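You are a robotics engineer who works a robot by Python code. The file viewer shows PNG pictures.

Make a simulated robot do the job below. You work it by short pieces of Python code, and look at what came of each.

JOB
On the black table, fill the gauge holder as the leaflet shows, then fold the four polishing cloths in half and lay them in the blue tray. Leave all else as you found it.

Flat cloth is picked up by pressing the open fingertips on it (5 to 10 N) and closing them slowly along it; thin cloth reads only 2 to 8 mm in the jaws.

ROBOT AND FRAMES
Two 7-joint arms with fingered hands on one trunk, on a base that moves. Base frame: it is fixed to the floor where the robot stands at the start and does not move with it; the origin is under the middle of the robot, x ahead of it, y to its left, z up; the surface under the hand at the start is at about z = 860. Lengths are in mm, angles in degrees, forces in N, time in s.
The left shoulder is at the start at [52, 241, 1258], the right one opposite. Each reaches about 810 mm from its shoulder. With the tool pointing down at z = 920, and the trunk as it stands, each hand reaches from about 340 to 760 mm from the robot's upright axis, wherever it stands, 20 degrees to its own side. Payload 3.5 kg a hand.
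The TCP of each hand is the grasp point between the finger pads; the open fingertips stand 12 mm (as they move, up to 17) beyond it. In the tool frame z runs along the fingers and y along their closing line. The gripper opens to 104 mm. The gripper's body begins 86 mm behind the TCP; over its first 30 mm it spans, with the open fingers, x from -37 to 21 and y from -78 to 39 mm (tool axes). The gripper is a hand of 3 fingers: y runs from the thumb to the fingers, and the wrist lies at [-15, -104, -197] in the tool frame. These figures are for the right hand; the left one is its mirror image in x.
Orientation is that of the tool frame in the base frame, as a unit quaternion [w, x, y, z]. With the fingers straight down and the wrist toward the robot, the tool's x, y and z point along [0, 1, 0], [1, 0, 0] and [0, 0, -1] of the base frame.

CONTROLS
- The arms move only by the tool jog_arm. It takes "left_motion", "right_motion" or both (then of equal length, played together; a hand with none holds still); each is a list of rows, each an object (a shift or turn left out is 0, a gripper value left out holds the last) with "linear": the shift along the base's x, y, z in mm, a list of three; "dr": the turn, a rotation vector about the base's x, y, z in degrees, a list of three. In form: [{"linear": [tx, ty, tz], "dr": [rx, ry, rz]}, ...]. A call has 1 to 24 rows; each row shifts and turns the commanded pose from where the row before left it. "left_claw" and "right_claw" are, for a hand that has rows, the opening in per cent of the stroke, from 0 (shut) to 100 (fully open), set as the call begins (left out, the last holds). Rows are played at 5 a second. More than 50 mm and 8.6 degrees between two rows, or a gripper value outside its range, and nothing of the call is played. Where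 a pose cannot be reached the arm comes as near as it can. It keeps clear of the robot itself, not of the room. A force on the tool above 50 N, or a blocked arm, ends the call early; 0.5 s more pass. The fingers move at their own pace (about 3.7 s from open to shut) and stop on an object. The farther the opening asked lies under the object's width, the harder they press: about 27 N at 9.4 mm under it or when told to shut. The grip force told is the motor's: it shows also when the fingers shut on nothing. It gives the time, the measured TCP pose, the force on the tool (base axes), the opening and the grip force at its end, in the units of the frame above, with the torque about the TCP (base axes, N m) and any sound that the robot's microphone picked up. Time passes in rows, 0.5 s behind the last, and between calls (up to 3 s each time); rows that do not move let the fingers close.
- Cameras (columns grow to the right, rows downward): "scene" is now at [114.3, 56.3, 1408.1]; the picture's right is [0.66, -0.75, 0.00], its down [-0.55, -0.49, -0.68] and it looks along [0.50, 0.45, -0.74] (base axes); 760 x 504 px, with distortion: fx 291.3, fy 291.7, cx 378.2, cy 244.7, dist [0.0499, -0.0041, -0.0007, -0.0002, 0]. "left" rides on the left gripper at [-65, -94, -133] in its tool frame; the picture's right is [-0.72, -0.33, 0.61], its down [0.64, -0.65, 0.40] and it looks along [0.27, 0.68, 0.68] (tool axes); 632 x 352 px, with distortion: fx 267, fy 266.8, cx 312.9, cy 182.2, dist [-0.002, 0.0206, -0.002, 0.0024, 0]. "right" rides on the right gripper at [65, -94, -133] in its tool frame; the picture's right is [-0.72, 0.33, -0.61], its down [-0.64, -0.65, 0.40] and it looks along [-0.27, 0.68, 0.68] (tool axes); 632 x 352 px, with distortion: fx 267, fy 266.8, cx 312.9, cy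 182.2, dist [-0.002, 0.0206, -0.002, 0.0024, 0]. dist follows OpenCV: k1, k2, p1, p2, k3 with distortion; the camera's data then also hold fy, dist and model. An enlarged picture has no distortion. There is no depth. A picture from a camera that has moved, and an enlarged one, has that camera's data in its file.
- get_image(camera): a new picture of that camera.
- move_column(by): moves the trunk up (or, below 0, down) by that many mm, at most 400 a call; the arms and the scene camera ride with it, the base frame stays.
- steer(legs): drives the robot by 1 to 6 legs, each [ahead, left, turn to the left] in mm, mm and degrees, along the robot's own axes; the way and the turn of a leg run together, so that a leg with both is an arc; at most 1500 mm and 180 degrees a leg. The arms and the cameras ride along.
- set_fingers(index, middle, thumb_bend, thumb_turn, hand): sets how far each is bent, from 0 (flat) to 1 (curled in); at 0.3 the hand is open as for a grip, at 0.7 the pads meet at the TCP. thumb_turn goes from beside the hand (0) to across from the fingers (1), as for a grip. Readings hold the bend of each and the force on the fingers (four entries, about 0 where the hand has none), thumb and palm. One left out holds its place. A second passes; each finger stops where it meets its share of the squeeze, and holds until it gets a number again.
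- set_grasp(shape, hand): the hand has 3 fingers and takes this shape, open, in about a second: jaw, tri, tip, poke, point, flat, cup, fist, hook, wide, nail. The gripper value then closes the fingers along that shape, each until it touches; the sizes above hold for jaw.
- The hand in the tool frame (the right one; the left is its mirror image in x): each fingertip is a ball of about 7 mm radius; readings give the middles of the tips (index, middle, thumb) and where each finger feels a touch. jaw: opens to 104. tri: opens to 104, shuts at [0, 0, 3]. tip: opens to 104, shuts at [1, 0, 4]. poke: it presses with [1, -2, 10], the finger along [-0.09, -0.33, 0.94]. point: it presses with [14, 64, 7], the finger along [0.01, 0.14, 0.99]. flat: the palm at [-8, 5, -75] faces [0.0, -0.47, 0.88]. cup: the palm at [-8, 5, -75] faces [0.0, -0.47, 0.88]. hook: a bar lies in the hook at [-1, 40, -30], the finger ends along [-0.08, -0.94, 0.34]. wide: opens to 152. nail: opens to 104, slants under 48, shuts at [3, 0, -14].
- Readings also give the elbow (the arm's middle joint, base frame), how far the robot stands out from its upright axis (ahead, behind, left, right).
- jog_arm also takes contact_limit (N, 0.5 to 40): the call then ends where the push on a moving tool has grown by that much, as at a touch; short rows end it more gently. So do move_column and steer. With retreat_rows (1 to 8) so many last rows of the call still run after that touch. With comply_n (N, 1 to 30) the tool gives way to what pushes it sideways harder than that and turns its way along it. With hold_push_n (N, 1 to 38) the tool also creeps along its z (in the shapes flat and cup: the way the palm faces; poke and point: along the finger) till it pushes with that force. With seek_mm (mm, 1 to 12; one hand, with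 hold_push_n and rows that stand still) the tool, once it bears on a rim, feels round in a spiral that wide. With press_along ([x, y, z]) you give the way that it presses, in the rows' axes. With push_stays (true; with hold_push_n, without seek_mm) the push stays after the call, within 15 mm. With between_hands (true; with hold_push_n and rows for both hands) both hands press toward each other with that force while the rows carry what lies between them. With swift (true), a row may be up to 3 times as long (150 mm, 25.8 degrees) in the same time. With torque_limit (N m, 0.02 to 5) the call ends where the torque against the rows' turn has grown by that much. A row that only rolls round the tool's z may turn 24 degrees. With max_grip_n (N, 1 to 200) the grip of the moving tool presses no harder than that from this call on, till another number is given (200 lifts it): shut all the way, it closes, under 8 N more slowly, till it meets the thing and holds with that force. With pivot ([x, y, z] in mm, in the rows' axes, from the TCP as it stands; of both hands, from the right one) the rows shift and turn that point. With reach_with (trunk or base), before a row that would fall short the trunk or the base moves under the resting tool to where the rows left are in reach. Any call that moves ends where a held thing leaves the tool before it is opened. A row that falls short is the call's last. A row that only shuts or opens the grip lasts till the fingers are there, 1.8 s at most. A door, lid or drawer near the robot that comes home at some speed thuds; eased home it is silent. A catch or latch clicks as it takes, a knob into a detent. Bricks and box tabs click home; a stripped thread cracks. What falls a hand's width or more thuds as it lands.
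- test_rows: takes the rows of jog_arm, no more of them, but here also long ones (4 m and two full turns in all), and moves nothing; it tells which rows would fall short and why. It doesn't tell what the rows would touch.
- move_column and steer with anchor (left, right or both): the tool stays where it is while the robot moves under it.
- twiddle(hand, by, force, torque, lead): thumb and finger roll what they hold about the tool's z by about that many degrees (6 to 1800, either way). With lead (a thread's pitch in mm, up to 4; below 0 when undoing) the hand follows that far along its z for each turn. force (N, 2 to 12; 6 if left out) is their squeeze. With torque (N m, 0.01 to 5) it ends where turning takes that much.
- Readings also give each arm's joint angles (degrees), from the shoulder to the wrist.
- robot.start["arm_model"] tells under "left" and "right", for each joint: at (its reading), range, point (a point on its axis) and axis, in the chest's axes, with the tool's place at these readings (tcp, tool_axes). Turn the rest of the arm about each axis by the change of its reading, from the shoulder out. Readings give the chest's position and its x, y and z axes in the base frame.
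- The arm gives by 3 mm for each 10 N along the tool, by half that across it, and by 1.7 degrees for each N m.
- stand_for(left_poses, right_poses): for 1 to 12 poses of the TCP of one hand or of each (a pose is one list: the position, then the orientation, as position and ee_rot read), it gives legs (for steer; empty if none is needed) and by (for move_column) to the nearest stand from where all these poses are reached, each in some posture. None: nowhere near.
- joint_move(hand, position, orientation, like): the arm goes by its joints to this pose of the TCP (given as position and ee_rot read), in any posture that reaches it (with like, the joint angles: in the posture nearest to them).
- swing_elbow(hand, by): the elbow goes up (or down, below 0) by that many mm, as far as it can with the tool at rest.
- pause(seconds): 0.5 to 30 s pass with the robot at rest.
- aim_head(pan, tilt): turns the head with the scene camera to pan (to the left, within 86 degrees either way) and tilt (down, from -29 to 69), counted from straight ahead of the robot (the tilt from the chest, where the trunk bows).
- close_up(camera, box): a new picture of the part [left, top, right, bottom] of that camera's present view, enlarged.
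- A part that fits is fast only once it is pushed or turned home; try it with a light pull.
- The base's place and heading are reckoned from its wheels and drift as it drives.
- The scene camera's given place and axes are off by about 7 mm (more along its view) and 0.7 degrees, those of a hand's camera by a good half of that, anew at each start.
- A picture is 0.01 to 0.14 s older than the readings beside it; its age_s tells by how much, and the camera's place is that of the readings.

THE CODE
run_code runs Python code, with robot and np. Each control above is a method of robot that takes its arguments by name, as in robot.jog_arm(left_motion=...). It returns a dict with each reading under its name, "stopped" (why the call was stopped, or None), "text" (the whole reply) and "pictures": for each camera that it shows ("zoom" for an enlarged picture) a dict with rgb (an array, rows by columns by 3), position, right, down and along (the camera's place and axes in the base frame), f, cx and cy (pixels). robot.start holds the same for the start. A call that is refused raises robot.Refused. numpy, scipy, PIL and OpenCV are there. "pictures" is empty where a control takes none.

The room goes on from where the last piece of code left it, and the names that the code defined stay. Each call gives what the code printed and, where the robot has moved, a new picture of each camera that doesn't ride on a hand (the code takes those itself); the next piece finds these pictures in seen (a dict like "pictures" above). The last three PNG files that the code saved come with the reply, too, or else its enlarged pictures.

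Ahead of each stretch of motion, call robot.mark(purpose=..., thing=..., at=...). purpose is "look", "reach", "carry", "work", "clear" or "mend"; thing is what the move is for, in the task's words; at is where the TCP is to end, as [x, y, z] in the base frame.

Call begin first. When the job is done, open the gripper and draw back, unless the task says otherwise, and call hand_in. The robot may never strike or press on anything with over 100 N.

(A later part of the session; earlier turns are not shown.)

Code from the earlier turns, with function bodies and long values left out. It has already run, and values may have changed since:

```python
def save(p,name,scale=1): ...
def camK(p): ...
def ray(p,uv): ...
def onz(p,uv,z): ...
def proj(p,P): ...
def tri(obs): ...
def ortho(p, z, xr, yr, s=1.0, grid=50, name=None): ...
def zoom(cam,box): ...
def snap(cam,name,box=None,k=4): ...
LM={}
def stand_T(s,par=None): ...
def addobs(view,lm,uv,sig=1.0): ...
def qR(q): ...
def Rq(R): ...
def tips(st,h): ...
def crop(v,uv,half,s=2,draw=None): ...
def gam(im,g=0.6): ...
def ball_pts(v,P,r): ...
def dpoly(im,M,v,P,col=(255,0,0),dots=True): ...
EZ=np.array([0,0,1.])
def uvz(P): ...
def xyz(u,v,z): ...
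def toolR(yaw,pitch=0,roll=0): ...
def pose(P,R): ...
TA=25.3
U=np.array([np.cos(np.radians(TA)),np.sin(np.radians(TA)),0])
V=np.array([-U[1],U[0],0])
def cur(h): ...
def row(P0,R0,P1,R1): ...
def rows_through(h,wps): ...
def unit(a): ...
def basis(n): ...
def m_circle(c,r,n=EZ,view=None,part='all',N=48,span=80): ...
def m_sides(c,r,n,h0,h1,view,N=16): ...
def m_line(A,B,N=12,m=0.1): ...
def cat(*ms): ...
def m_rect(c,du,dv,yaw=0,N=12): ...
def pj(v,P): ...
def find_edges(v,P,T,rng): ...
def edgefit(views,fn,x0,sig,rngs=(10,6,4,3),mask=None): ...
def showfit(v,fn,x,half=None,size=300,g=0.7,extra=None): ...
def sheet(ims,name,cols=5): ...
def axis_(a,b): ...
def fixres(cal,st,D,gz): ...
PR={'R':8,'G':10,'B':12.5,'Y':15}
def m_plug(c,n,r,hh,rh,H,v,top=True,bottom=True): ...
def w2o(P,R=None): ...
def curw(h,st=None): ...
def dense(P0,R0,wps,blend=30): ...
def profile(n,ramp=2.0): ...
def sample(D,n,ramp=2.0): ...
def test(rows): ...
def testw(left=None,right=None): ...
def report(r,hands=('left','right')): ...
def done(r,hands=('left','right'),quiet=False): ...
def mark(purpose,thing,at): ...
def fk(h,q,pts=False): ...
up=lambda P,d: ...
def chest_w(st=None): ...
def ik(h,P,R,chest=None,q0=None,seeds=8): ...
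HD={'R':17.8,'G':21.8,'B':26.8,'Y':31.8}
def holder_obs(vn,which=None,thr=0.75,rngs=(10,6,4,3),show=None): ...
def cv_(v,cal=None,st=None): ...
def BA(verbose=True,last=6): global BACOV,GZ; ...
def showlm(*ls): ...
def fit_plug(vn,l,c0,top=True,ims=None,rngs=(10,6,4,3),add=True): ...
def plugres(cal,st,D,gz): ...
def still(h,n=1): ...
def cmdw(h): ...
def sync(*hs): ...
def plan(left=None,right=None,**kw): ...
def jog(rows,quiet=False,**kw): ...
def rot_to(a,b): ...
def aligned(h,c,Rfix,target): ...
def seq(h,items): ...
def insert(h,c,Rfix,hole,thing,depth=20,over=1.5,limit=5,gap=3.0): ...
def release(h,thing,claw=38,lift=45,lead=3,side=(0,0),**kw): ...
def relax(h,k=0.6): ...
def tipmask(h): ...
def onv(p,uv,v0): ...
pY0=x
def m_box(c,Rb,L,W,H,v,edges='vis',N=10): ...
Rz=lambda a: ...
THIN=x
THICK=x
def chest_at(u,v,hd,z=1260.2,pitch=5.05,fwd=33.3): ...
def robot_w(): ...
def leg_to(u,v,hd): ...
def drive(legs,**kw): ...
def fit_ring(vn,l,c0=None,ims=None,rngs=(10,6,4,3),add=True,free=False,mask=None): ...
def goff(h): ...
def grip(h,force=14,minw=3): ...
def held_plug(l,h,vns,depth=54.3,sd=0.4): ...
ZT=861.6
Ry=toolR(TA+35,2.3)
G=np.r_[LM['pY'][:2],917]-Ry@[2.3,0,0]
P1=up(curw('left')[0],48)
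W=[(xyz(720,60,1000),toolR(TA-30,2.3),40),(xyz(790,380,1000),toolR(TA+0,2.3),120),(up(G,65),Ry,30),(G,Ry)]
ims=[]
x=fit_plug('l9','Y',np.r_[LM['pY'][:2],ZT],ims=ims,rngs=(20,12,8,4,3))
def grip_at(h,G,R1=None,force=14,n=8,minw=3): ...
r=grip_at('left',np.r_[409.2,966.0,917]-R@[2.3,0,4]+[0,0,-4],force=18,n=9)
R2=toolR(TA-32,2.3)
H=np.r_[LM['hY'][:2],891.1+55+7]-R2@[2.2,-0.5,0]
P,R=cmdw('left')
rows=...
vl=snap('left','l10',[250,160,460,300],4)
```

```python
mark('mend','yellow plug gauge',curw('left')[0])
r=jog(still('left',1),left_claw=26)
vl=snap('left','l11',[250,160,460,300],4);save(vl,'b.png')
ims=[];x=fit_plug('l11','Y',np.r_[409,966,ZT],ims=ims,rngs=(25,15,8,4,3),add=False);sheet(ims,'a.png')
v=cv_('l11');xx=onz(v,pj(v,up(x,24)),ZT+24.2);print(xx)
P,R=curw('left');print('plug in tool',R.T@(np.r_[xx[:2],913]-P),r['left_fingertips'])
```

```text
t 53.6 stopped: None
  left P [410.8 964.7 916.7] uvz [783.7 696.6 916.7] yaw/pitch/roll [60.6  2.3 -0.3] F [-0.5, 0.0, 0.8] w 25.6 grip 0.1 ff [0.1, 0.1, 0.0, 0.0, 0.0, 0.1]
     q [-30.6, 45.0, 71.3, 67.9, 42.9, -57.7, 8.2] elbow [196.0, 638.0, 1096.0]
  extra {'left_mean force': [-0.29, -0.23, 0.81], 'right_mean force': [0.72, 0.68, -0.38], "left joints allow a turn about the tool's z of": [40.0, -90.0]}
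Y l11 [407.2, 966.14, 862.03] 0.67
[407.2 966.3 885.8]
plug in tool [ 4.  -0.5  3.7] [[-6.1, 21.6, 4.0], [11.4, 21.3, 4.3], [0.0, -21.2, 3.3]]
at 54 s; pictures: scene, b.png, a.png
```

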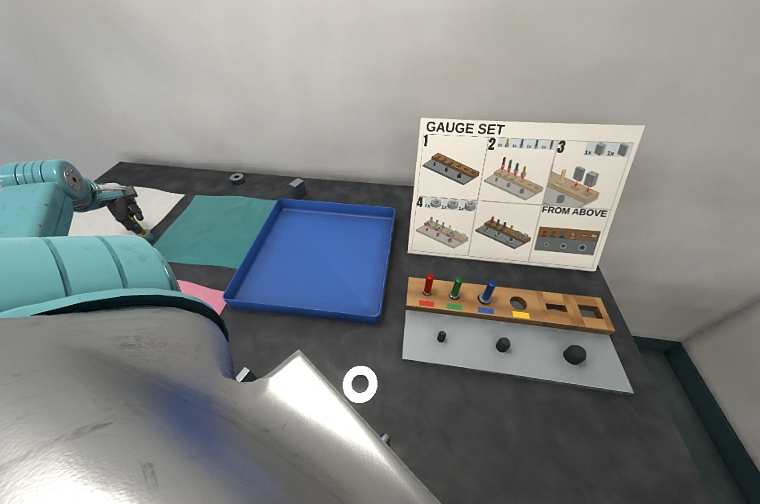

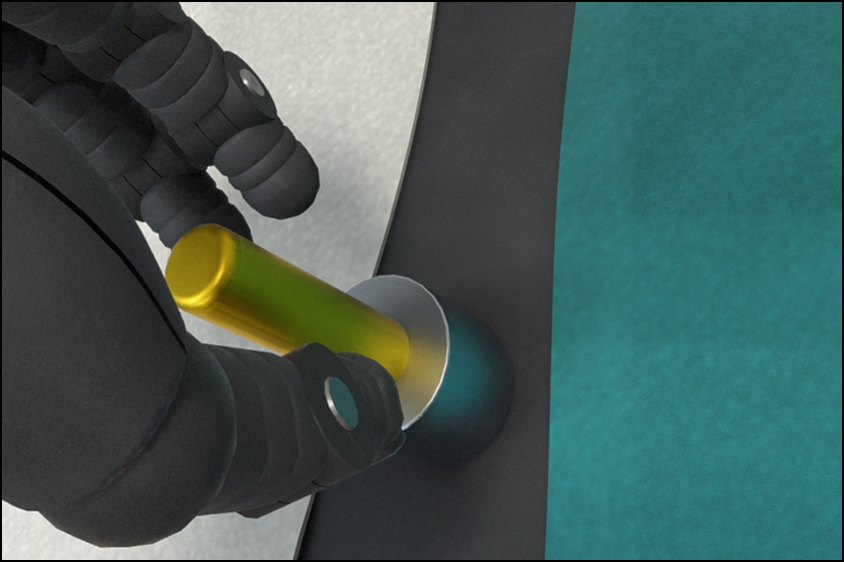

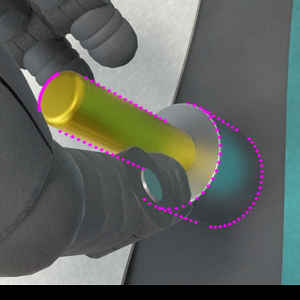

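```python
def goff(h): return np.array([1.1 if h=='left' else -1.1,0.0,0])
P,R=curw('left');Pc,Rc=cmdw('left');d=R@np.array([4.0-1.1,-0.4,0]);d[2]=0
r=jog(seq('left',[(Pc+d,Rc)]),quiet=True)
r=grip('left',15);print(r['left_fingertips'])
vl=snap('left','l12',[250,160,460,300],4);save(vl,'b.png')
```

```text
t 55.7 stopped: None
  left P [408.1 965.3 916.2] uvz [781.5 698.3 916.2] yaw/pitch/roll [60.6  2.2 -0.4] F [-0.1, -0.6, 0.0] w 6.1 grip 10.4 ff [5.1, 4.0, 0.0, 0.0, 7.3, 0.0]
     q [-30.8, 44.8, 71.7, 67.8, 43.2, -57.6, 7.7] elbow [195.0, 638.0, 1096.0]
  extra {'left_mean force': [-0.33, -0.46, 0.25], 'left_touch': [[-1.6, 4.5, 3.6], [8.2, 6.4, 4.1], [2.0, -5.9, 3.0]], 'right_mean force': [0.72, 0.66, -0.38], "left joints allow a turn about the tool's z of": [40.0, -90.0]}
[[-5.8, 6.5, 4.1], [12.4, 9.5, 3.9], [-0.3, -10.8, 1.9]]
at 56 s; pictures: scene, b.png
```

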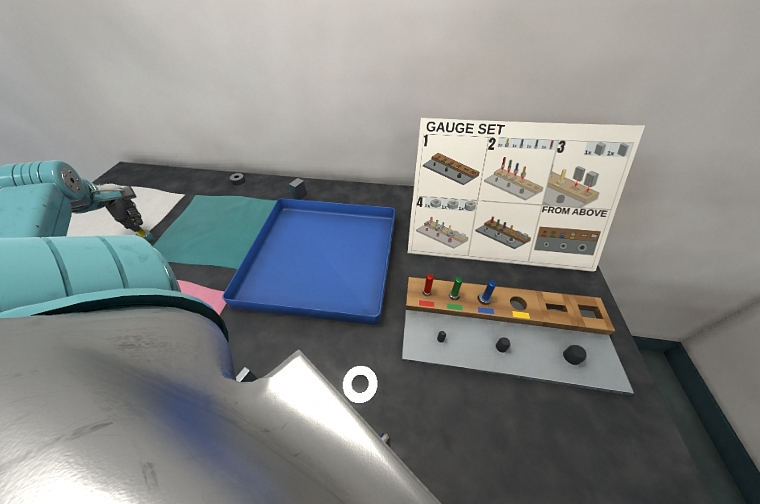

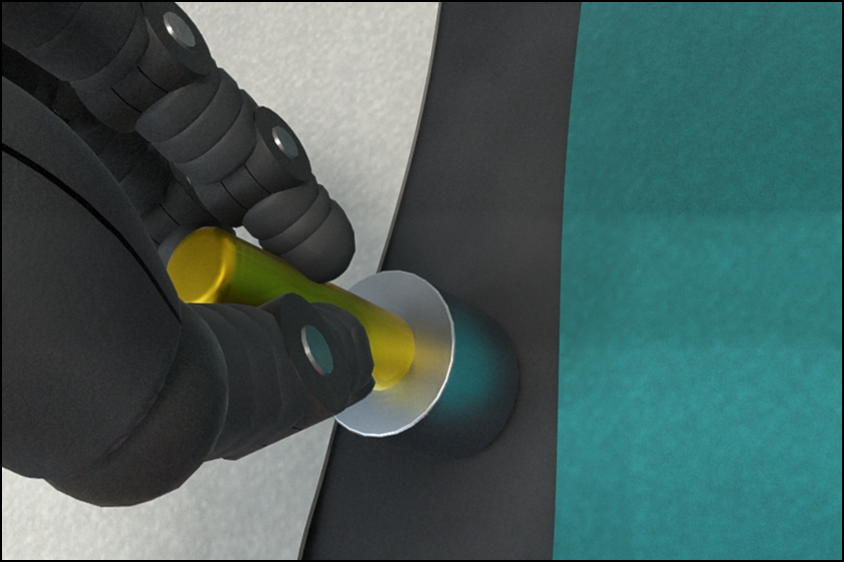

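```python
R2=toolR(TA-32,2.3);H=np.r_[LM['hY'][:2],891.1+55+8]-R2@[2.4,-0.5,0]
P,R=cmdw('left')
rows=plan([(up(P,60),R,35),(xyz(790,380,1000),toolR(TA+0,2.3),120),(xyz(720,40,1018),toolR(TA-28,2.3),80),(up(H,64),R2,25),(H,R2)],n=24,ramp=2.5);print(len(rows['left_motion']),max(np.linalg.norm(w['linear']) for w in rows['left_motion']),max(np.linalg.norm(w['dr']) for w in rows['left_motion']),test(rows))
mark('carry','yellow plug gauge',H-[0,0,26])
r=jog(rows);print(H,r['left_fingertips'])
vl=snap('left','l13',[230,60,560,330],4);vs=snap('scene','s13',[400,230,620,350],5)
print(holder_obs('l13',['lB','lY','sThin','sThick']));print(holder_obs('s13',['lR','lG','lB','lY','sThin','sThick']))
BA(last=2)
c,n=held_plug('Y','left',['l13'],depth=54.6)
save(vl,'b.png',0.7);save(vs,'c.png')
```

```text
24 45.84119716249236 5.022638867671972 every row is in reach
t 60.9 stopped: None
  left P [694.  134.6 953.7] uvz [ 685.  -174.9  953.7] yaw/pitch/roll [-6.4  2.2 -0.3] F [-0.8, -0.6, -1.2] w 5.2 grip 14.7 ff [6.6, 7.0, 0.1, 0.0, 10.9, 0.1]
     q [47.2, 13.4, -51.7, 101.3, 9.7, -93.9, 55.2] elbow [481.0, 404.0, 1050.0]
  extra {'left_touch': [[-3.4, 4.7, 4.2], [9.2, 6.0, 4.3], [1.1, -4.8, 2.2]], "left joints allow a turn about the tool's z of": [140.0, -40.0]}
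[695.1 135.3 954.1] [[-7.0, 6.8, 4.1], [11.2, 9.5, 3.8], [-0.4, -10.2, 1.2]]
{'lY': ([-0.2, 0.0], 1.0), 'sThin': ([-0.2, 0.0], 1.0), 'sThick': ([-0.3, 0.1], 1.0)}
{'lR': ([-0.1, -0.1], 1.0), 'lG': ([-0.1, -0.1], 1.0), 'lB': ([-0.0, -0.1], 1.0), 'lY': ([-0.1, -0.1], 1.0), 'sThin': ([-0.1, -0.1], 1.0), 'sThick': ([-0.1, -0.0], 0.73)}
scene [-6.29, 0.0, 2.64, -0.52, -0.57, -0.08] +- [0.85, 0.78, 0.7, 0.06, 0.06, 0.05]
left [-0.89, 1.74, 1.73, -0.09, -0.19, -0.02] +- [0.43, 0.43, 0.71, 0.07, 0.07, 0.05]
right [0.92, -2.55, 7.07, -0.37, 0.28, 0.36] +- [0.59, 0.55, 0.8, 0.08, 0.08, 0.07]
stand 1 [-2.93, -0.29, -0.07] +- [0.31, 0.43, 0.04]
{'head': 885.8, 'wood': 891.1}
l13 3 rms px 0.15 max 0.17 sThin vp [-0.06, -0.08, -0.0, 0.01, -0.0, 0.0]
s13 5 rms px 0.04 max 0.07 sThin vp [-0.01, -0.04, 0.01, 0.0, -0.0, 0.0]
x [1.58, 0.54, 54.6, 3.72, -2.85] inl 0.48 bottom [694.67, 139.14, 899.21] tilt u,v [-1.25, -3.26] to hole [0.15, -1.42, -8.17]
at 61 s; pictures: scene, a.png, b.png, c.png
```

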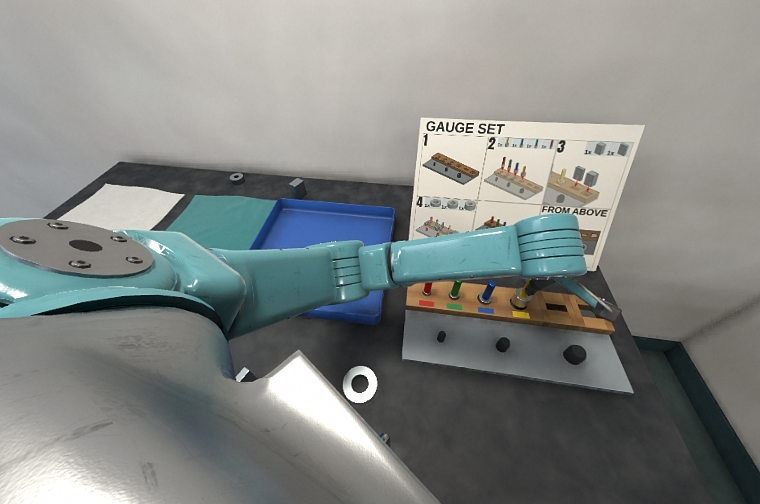

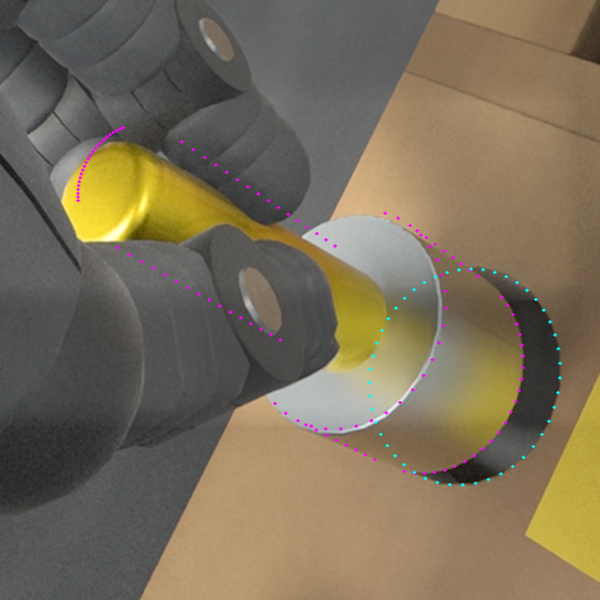

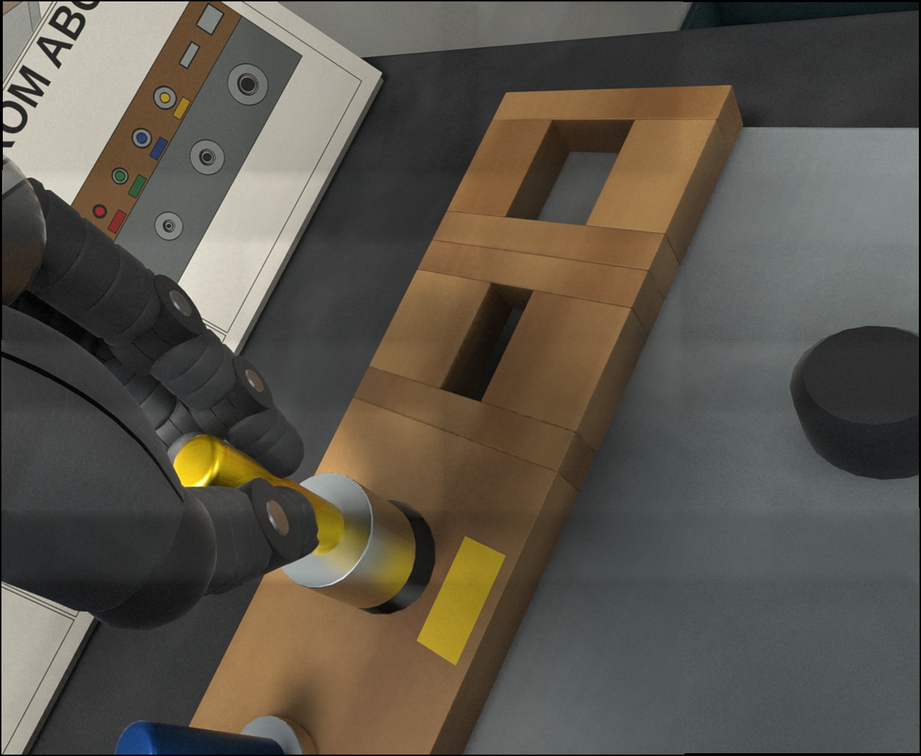

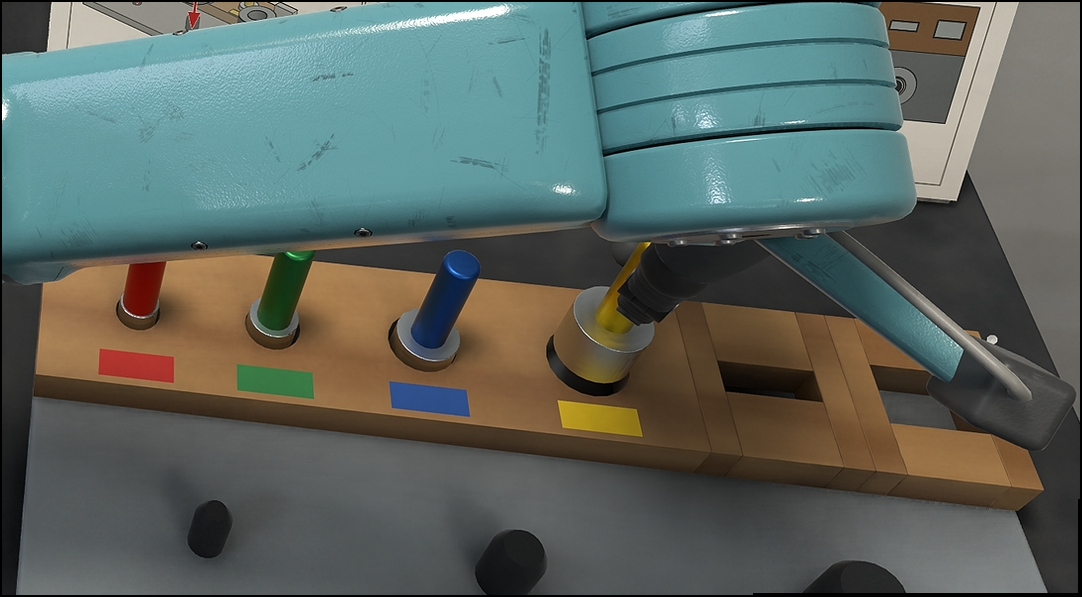

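```python
def held_plug(l,h,vns,depth=54.3,sd=0.05):
    P,R=curw(h);vs_=[cv_(n) for n in vns];mk=tipmask(h)
    def geo(x):
        g=P+R@np.array([x[0],x[1],4.]);n=-R@unit([np.tan(np.radians(x[3])),np.tan(np.radians(x[4])),1]);return g-n*(x[2]-4),n
    fn=lambda x,v:m_plug(*geo(x),PR[l],23.8,7,74,v)
    best=None
    for gx,gy in((2,-1),(3.2,-1),(3,0.3)):
      for a in(-2,0,2):
        for b in(-4,-2.5,-1):
            x,inl,E=edgefit(vs_,fn,[gx,gy,depth,a,b],[1,1,sd,3,3],rngs=(6,4,3,3),mask=mk)
            if best is None or inl>best[1]: best=(x,inl)
    x,inl=best;c,n=geo(x)
    print('x',x.round(2).tolist(),'inl',round(inl,2),'bottom',c.round(2).tolist(),'tilt u,v',np.degrees([n@U,n@V]).round(2).tolist(),'to hole',(LM['h'+l]-c).round(2).tolist())
    sheet([showfit(v,fn,x,size=600,extra=m_circle(LM['h'+l],HD[l]/2)[0]) for v in vs_],'a.png')
    return c,n
held_plug('Y','left',['l13'],depth=54.6)
c,n=held_plug('Y','left',['l13','s13'],depth=54.6,sd=0.3)
```

```text
x [3.68, 0.27, 54.6, 1.01, -2.47] inl 0.65 bottom [694.7, 138.85, 899.1] tilt u,v [-0.16, -0.76] to hole [0.12, -1.12, -8.05]
x [3.14, -0.6, 54.58, 1.69, -1.28] inl 0.57 bottom [694.89, 138.89, 899.1] tilt u,v [-1.53, -0.71] to hole [-0.07, -1.16, -8.06]
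at 61 s; pictures: a.png
```

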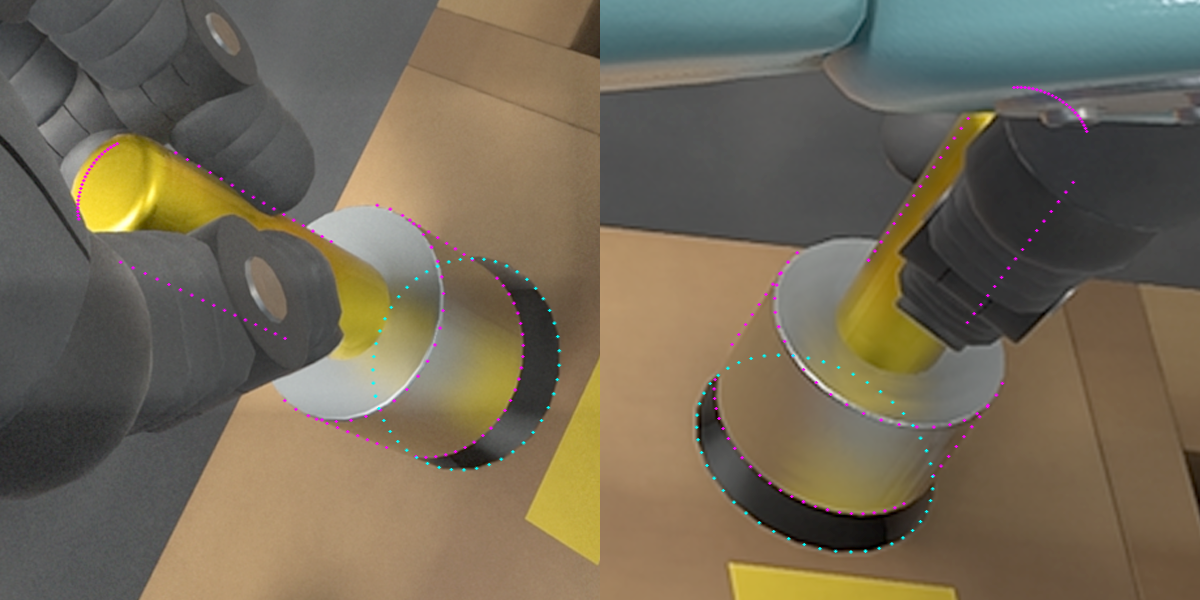

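```python
n=axis_(-0.5,-0.7)
r=insert('left',c,rot_to(n,EZ),LM['hY'],'yellow plug gauge',depth=18,over=2)
a=zoom('left',[250,160,460,300])
```

```text
expected end z 927.7035326811148
t 62.7 stopped: stopped in row 6 (left hand): the force on the tool changed by as much as was asked; the commanded pose now lies on the row's line, as far along as the tool got
  left P [694.7 134.4 945.6] uvz [ 685.5 -175.4  945.6] yaw/pitch/roll [-6.4  2.1 -1.1] F [0.5, -0.6, 1.2] w 3.2 grip 15.1 ff [10.8, 10.5, 0.1, 0.1, 11.9, 0.0]
     q [46.2, 13.6, -51.5, 100.7, 9.4, -92.0, 55.4] elbow [477.0, 406.0, 1046.0]
  extra {'left_touch': [[-1.5, 4.5, 3.0], [8.8, 5.9, 4.7], [2.8, -5.0, 3.8]], "left joints allow a turn about the tool's z of": [140.0, -60.0], 'stopped in row 6 (left hand)': "the force on the tool changed by as much as was asked; the commanded pose now lies on the row's line, as far along as the tool got"}
   sync left [  0.5   0.6 -19.5]
at 63 s; pictures: scene, 387_zoom.png
```

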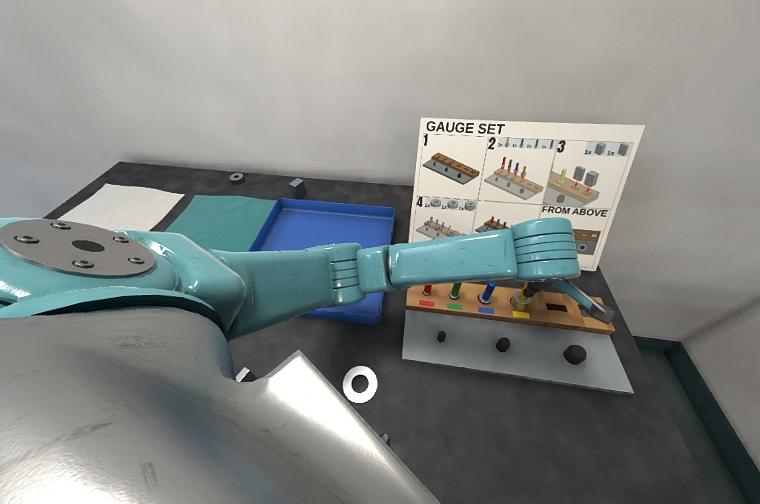

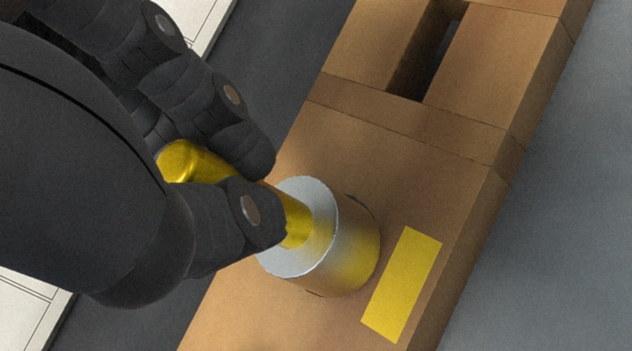

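```python
print(r['left_fingertips'],r['left_wrist_torque'])
vl=snap('left','l14',[230,60,560,330],4);vs=snap('scene','s14',[460,260,600,340],6)
print(holder_obs('l14',['lB','lY','sThin','sThick']));print(holder_obs('s14',['lB','lY','sThin']));BA(False)
def free_plug(l,vns,c0,h='left',sz=0.3):
    vs_=[cv_(n) for n in vns];mk=tipmask(h);best=None
    fn=lambda x,v:m_plug(x[:3],axis_(x[3],x[4]),PR[l],23.8,7,74,v)
    for du in(-2,0,2):
      for dv in(-2,0,2):
        c=c0+U*du+V*dv;P,R=curw(h);d=P+R@[2.5,0,4]-c
        x,inl,E=edgefit(vs_,fn,[*c,np.degrees(np.arctan2(d@U,d[2])),np.degrees(np.arctan2(d@V,d[2]))],[2,2,sz,2,2],rngs=(8,5,3,3),mask=mk)
        if best is None or inl>best[1]: best=(x,inl)
    x,inl=best;print(x.round(2).tolist(),inl,'to hole uvz',uvz(LM['h'+l]-x[:3]).round(2).tolist(),'in tool',R.T@(x[:3]-P))
    sheet([showfit(v,fn,x,size=700,extra=m_circle(LM['h'+l],HD[l]/2)[0]) for v in vs_],'a.png');return x[:3],axis_(x[3],x[4])
c,n=free_plug('Y',['l14','s14'],LM['hY'].copy())
```

```text
[[-6.3, 6.1, 3.7], [12.4, 9.3, 4.8], [-0.4, -10.2, 1.2]] [0.12, 0.04, 0.07]
{'lY': ([-0.2, -0.1], 1.0), 'sThin': ([-0.2, -0.1], 1.0), 'sThick': ([-0.2, -0.1], 1.0)}
{'lB': ([0.1, -0.1], 1.0), 'lY': ([0.1, -0.1], 1.0), 'sThin': ([0.1, -0.1], 1.0)}
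[693.43, 137.31, 889.92, 2.43, -0.38] 0.49166666666666664 to hole uvz [1.45, -0.27, 1.1] in tool [ 3.8 -3.7 55.5]
at 63 s; pictures: a.png
```

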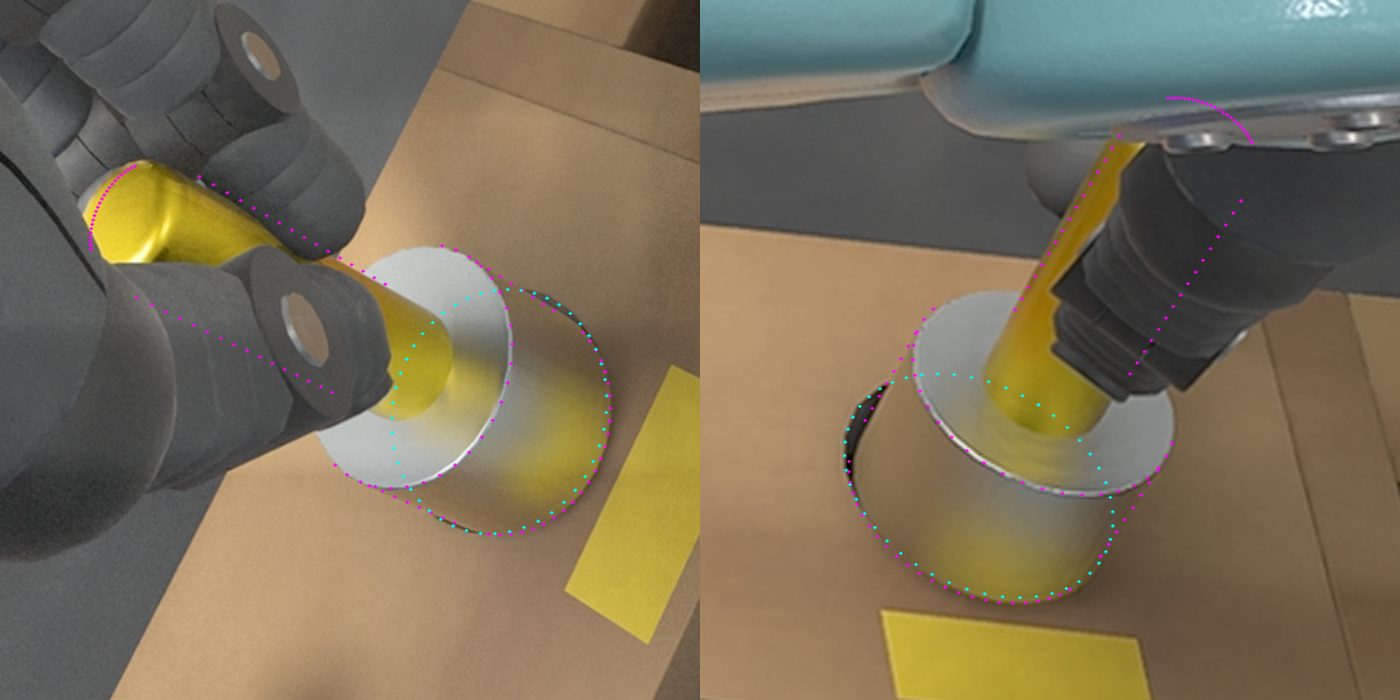

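```python
c2=c-U*0.6+[0,0,0.8]
P1,R1=aligned('left',c2,rot_to(axis_(1.8,0),EZ),up(LM['hY'],1.2));Pc,Rc=cmdw('left');print(P1-Pc)
it=[(up(Pc,1.2),Rc),(P1,R1),(P1,R1)]+[(up(P1,-d),R1) for d in(1.5,3.5,6,10,14,17.5,19.5,21)]
mark('carry','yellow plug gauge',it[-1][0])
r=jog(seq('left',it),contact_limit=5)
a=zoom('left',[250,160,460,300])
```

```text
[ 0.4 -0.1  1.5]
t 65.7 stopped: stopped in row 11 (left hand): the force on the tool changed by as much as was asked; the commanded pose now lies on the row's line, as far along as the tool got
  left P [694.6 134.5 928.2] uvz [ 685.4 -175.2  928.2] yaw/pitch/roll [-6.3  3.8 -0. ] F [-0.4, -0.5, 1.3] w 4.0 grip 14.7 ff [10.0, 11.1, 0.0, 0.0, 13.3, 0.0]
     q [44.4, 13.8, -53.3, 99.8, 6.0, -89.4, 56.4] elbow [470.0, 407.0, 1039.0]
  extra {'left_touch': [[-3.2, 3.8, 4.1], [8.5, 5.9, 3.3], [2.0, -4.4, 4.1]], "left joints allow a turn about the tool's z of": [140.0, -60.0], 'stopped in row 11 (left hand)': "the force on the tool changed by as much as was asked; the commanded pose now lies on the row's line, as far along as the tool got"}
   sync left [ 0.6 -0.2 -2.1]
at 66 s; pictures: scene, 406_zoom.png
```

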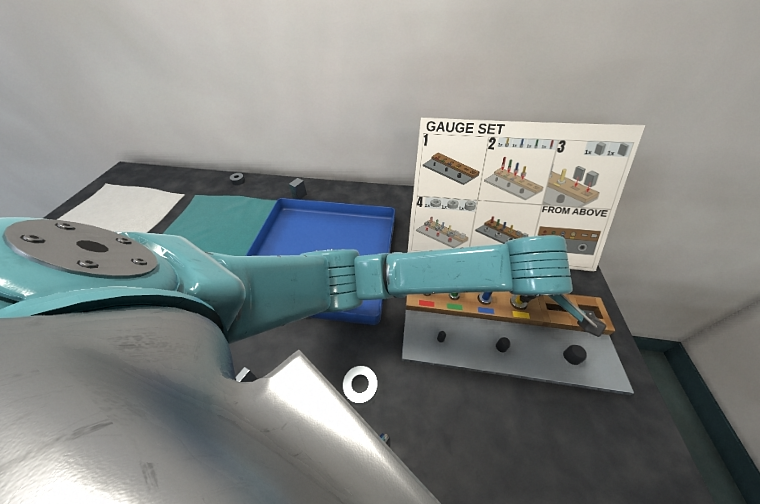

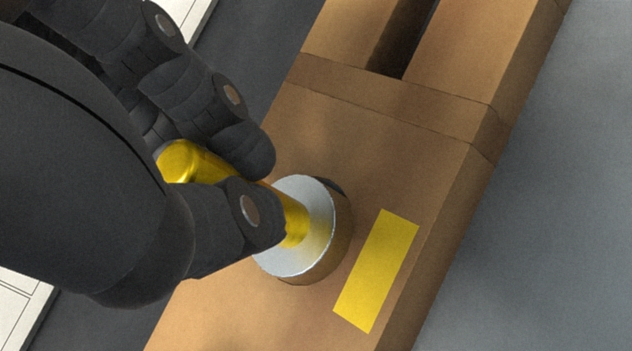

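```python
vs=snap('scene','s15',[220,160,330,215],6)
vs_=[cv_('s1b'),cv_('s15')]
fn=lambda x,v:m_box(np.r_[x[:2],ZT],Rz(x[2]),x[3],x[4],x[5],v,'keep')
x,inl,E=edgefit(vs_,fn,THICK,[5,5,10,.3,.3,2],rngs=(8,5,3));print('thick',x.round(2).tolist(),inl,uvz(np.r_[x[:2],0]));THICK=x
ims=[showfit(v,fn,x,size=450) for v in vs_]
vs_=[cv_('s0'),cv_('l0')]
x,inl,E=edgefit(vs_,fn,THIN,[5,5,10,.3,.3,2],rngs=(8,5,3));print('thin',x.round(2).tolist(),inl,uvz(np.r_[x[:2],0]));THIN=x
ims+=[showfit(v,fn,x,size=450) for v in vs_];sheet(ims,'a.png',4)
Rk=toolR(THICK[2],0);G=np.r_[THICK[:2],901]-Rk@[2.5,0,0]
Rs_=toolR(TA-90.1,0);H=np.r_[LM['sThick'][:2],891.1+39.4+7]-Rs_@[2.5,0,0]
print(ik('left',G,Rk,seeds=3));print(ik('left',up(H,-25),Rs_,seeds=3))
P,R=cmdw('left');P1=up(curw('left')[0],48)
W=[(xyz(705,-100,1000),toolR(TA-32,2),30),(xyz(760,130,1000),toolR(TA-30,1),80),(up(G,65),Rk,30),(G,Rk)]
W2=[(up(G,70),Rk,30),(xyz(760,140,1000),toolR(TA-45),80),(up(H,65),Rs_,25),(H,Rs_)]
print(testw([(P1,R)]+W+W2+[(up(H,-25),Rs_)]))
```

```text
thick [738.65, 770.52, -1.9, 34.68, 23.59, 49.48] 0.8397435897435898 [997.1 380.9   0. ]
thin [300.59, 482.84, 3.23, 34.33, 11.41, 48.66] 0.625 [478.1 308.1   0. ]
(np.float64(0.0), np.float64(34.8), array([ 37.2,  57.2,  -2. ,  36.8,  70.7, -56.7, -41.8]), array([ 411.4,  622.1, 1135.3]))
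(np.float64(0.0), np.float64(25.3), array([ 72.5,   2.3, -76.2,  48.7,  73.1, -48.1, -13.9]), array([ 534.8,  328.8, 1149.1]))
every row is in reach
at 66 s; pictures: scene, a.png
```

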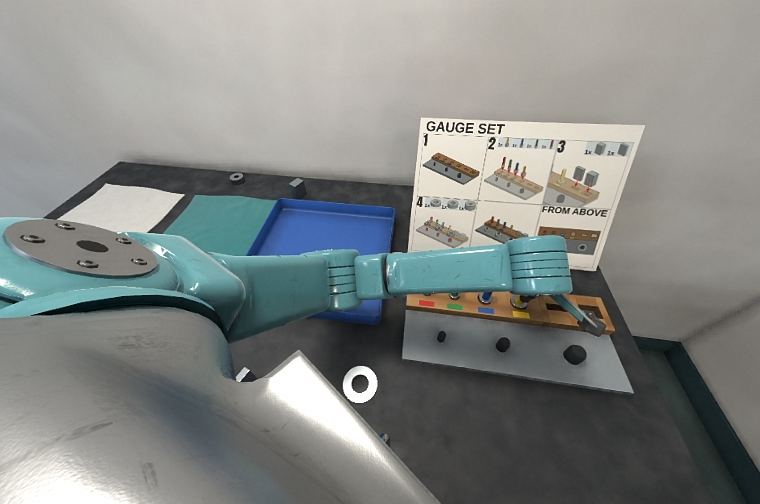

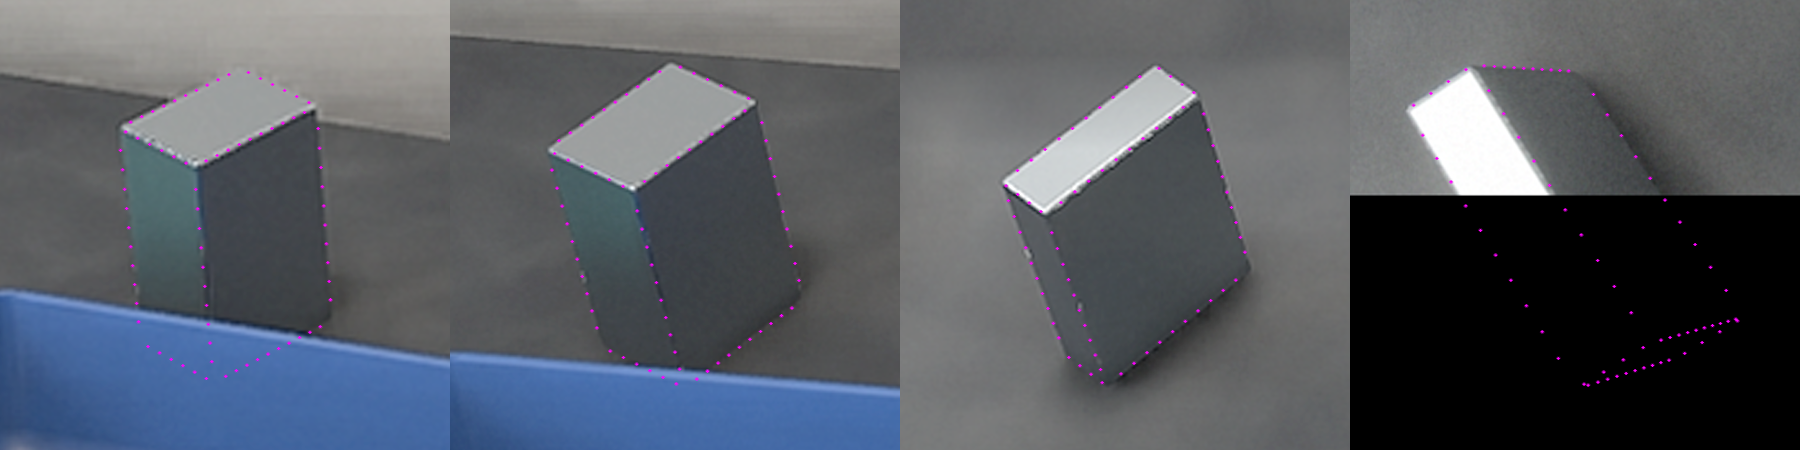

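```python
Rk=toolR(THICK[2],1.5);G=np.r_[THICK[:2],901]-Rk@[2.2,0,0]
W=[(xyz(705,-100,1000),toolR(TA-32,2),30),(xyz(770,130,1000),toolR(TA-30,1.5),80),(up(G,65),Rk,30),(G,Rk)]
r=release('left','yellow plug gauge',claw=36,lift=48)
rows=plan(W,step=44);print(len(rows['left_motion']),test(rows))
mark('reach','thick gauge block',G)
r=jog(rows,left_claw=55);print(G)
vl=snap('left','l16',[250,160,460,320],4);vs=snap('scene','s16',[250,140,350,215],6)
vs_=[cv_('l16')];mk=tipmask('left')
fn=lambda x,v:m_box(np.r_[x[:2],ZT],Rz(x[2]),34.7,23.7,x[3],v,'keep')
x,inl,E=edgefit(vs_,fn,[*THICK[:3],49.4],[3,3,5,.1],rngs=(16,10,5,3),mask=mk);print('thick',x.round(2).tolist(),inl)
sheet([showfit(v,fn,x,size=600) for v in vs_+[cv_('s16')]],'a.png')
P,R=curw('left');print('block in tool',R.T@(np.r_[x[:2],897]-P));save(vl,'b.png')
```

```text
t 68.9 stopped: None
  left P [695.  134.5 975.8] uvz [ 685.8 -175.4  975.8] yaw/pitch/roll [-6.5  3.7 -0.1] F [-0.2, -0.4, 0.0] w 36.5 grip 0.1 ff [0.0, 0.1, 0.0, 0.0, 0.1, 0.0]
     q [48.2, 12.8, -50.6, 103.5, 8.8, -96.5, 54.2] elbow [484.0, 400.0, 1053.0]
  extra {"left joints allow a turn about the tool's z of": [150.0, -50.0]}
19 every row is in reach
t 73.1 stopped: None
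  left P [738.8 768.  900.4] uvz [996.1 378.6 900.4] yaw/pitch/roll [-2.2  1.8 -0.3] F [-0.3, 0.1, 1.1] w 56.5 grip 0.1 ff [0.0, 0.1, 0.0, 0.1, 0.0, 0.0]
     q [35.2, 59.5, -7.7, 37.9, 79.3, -53.0, -42.2] elbow [406.0, 629.0, 1139.0]
  extra {"left joints allow a turn about the tool's z of": [0.0, -100.0]}
[738.6 768.3 901. ]
thick [738.9, 771.41, -0.43, 49.39] 0.6282051282051282
block in tool [ 3.5 -0.1  3.4]
at 73 s; pictures: scene, a.png, b.png
```

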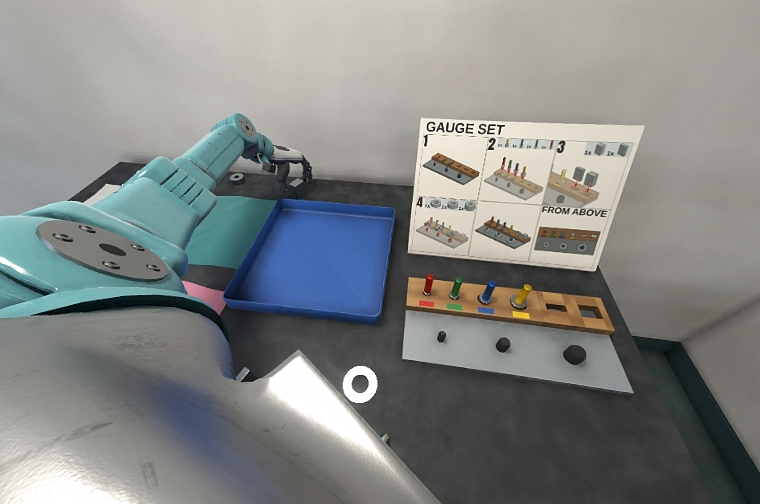

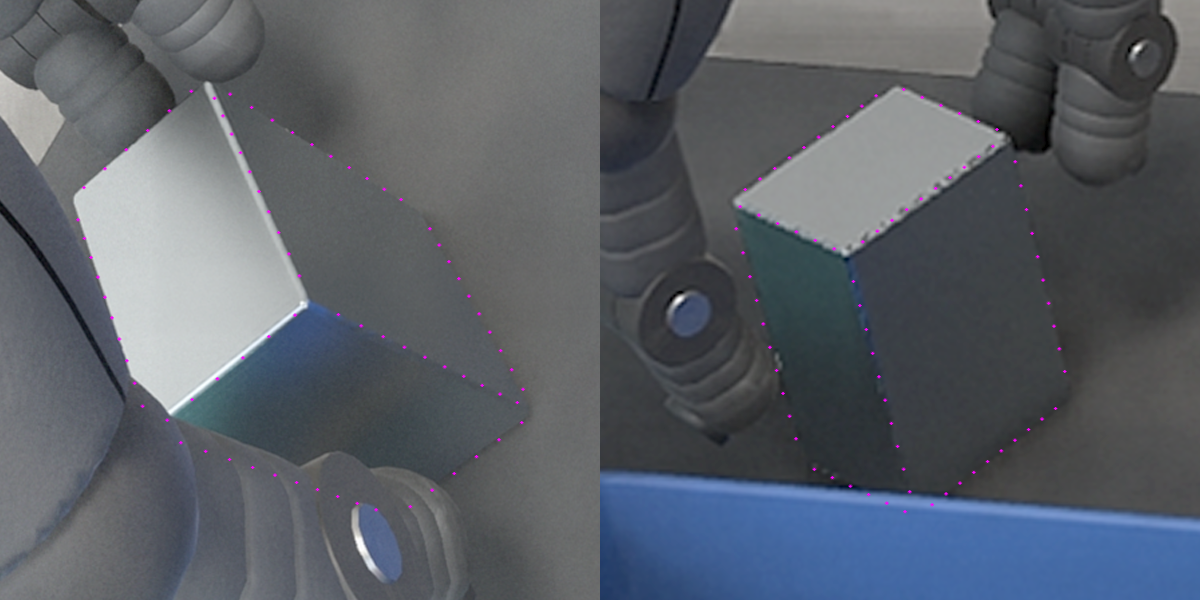

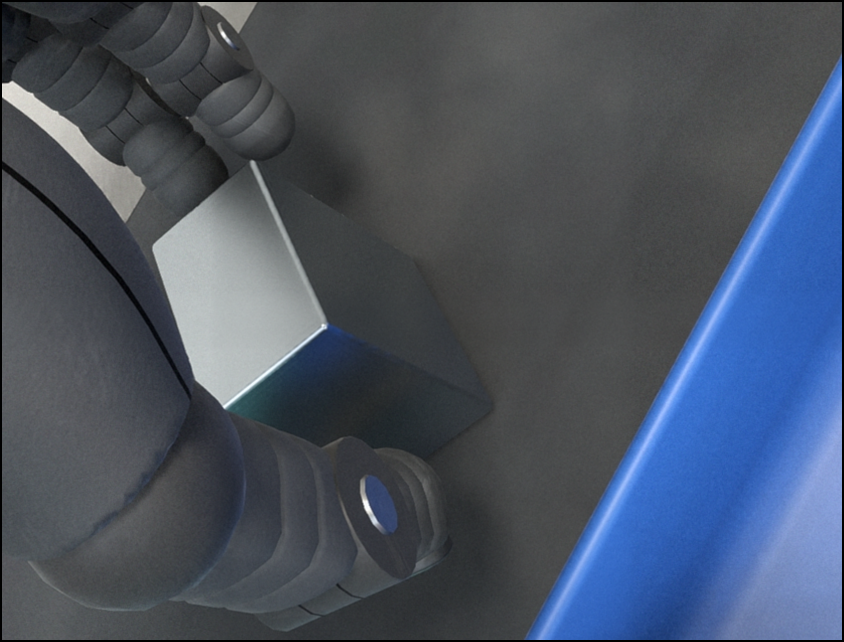

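```python
THICK=np.r_[x[:3],34.7,23.7,49.4]
Rk=toolR(-0.7,1.5);G=np.r_[THICK[:2],901]-Rk@[2.3,0,0]
r=grip_at('left',G,Rk,force=20,n=8,minw=25);print(r['left_fingertips'])
vl=snap('left','l17',[250,160,460,320],4);save(vl,'b.png')
x,inl,E=edgefit([cv_('l17')],fn,[*THICK[:3],49.4],[3,3,5,.1],rngs=(12,8,5,3),mask=tipmask('left'));print('thick',x.round(2).tolist(),inl)
sheet([showfit(cv_('l17'),fn,x,size=600)],'a.png')
P,R=curw('left');BT=(R.T@(np.r_[x[:2],ZT]-P),R.T@Rz(x[2]));print(BT[0])
```

```text
t 75.2 stopped: None
  left P [739.3 769.1 901.3] uvz [997.1 379.3 901.3] yaw/pitch/roll [-0.7  1.1 -0.1] F [1.8, -0.9, 0.5] w 28.3 grip 20.1 ff [12.4, 7.4, 0.0, 0.0, 18.3, 0.1]
     q [35.3, 59.8, -8.5, 38.6, 77.8, -52.8, -39.1] elbow [406.0, 630.0, 1140.0]
  extra {'left_mean force': [1.15, -1.04, 0.65], 'left_touch': [[-6.9, 18.0, 4.1], [11.3, 17.8, 3.8], [-0.1, -16.5, 3.0]], 'right_mean force': [0.19, 0.92, -0.27], "left joints allow a turn about the tool's z of": [0.0, -100.0]}
[[-6.9, 21.5, 4.3], [10.9, 23.4, 3.9], [-0.1, -22.4, 3.7]]
thick [739.04, 771.67, -0.77, 48.92] 0.6538461538461539
[ 2.7 -1.  39.7]
at 75 s; pictures: scene, b.png, a.png
```

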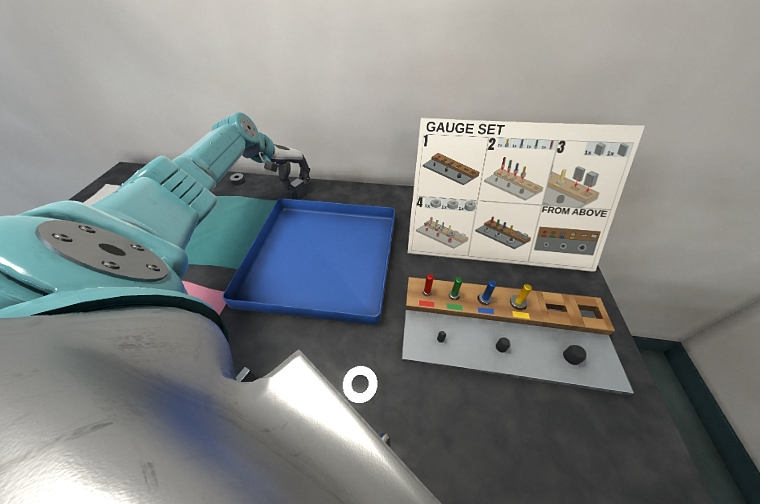

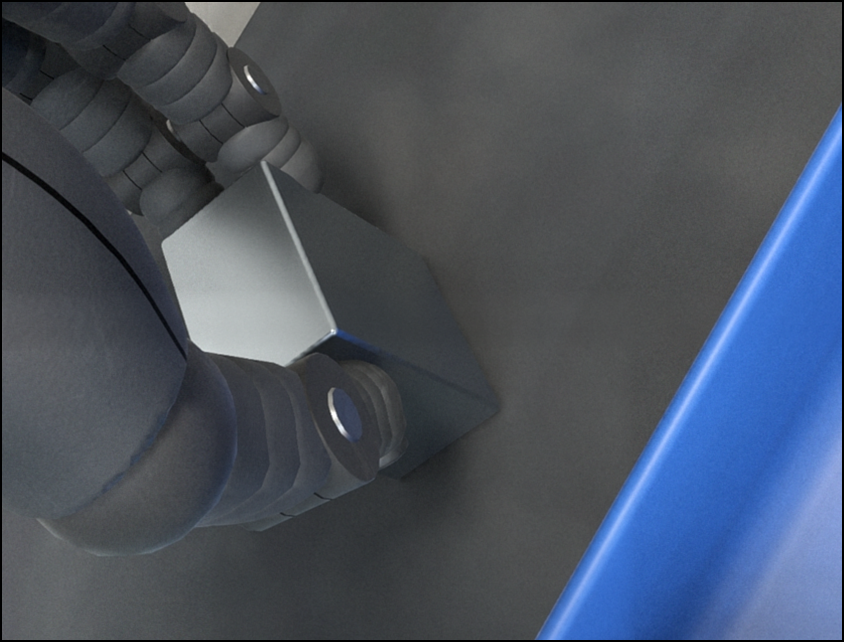

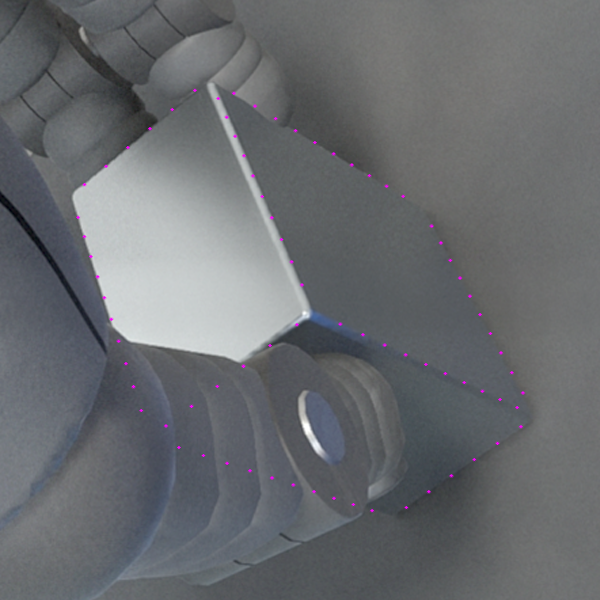

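```python
def tool_for(Bt,c,Rb):
    R=Rb@Bt[1].T;return np.array(c,float)-R@Bt[0],R
H,R2=tool_for(BT,up(LM['sThick'],7),Rz(TA-90.1))
P,R=cmdw('left')
rows=plan([(up(P,70),R,30),(xyz(770,150,1000),toolR(TA-45,1),80),(xyz(700,-120,1006),toolR(TA-75,1),60),(up(H,64),R2,25),(H,R2)],n=23,ramp=2.5);print(max(np.linalg.norm(w['linear']) for w in rows['left_motion']),test(rows))
mark('carry','thick gauge block',H-[0,0,25])
r=jog(rows);print(H,r['left_fingertips'])
vl=snap('left','l18',[230,60,560,340],4);vs=snap('scene','s18',[470,230,660,400],5)
save(vl,'b.png',0.8);save(vs,'c.png')
```

```text
43.84386204799642 every row is in reach
t 80.5 stopped: None
  left P [746.8  18.2 936.6] uvz [ 683.  -302.8  936.6] yaw/pitch/roll [-65.    0.8  -0.4] F [0.5, -0.9, -2.7] w 27.7 grip 20.2 ff [11.2, 7.1, 0.0, 0.0, 18.4, 0.0]
     q [63.6, -1.2, -50.2, 53.0, 52.6, -61.2, -18.5] elbow [520.0, 320.0, 1118.0]
  extra {'left_touch': [[-6.0, 18.0, 3.6], [12.5, 18.3, 3.8], [-0.3, -17.1, 2.5]], "left joints allow a turn about the tool's z of": [20.0, -90.0]}
[747.1  18.3 937.8] [[-5.7, 22.1, 4.0], [10.9, 23.4, 3.9], [-0.1, -22.4, 3.7]]
at 80 s; pictures: scene, b.png, c.png
```

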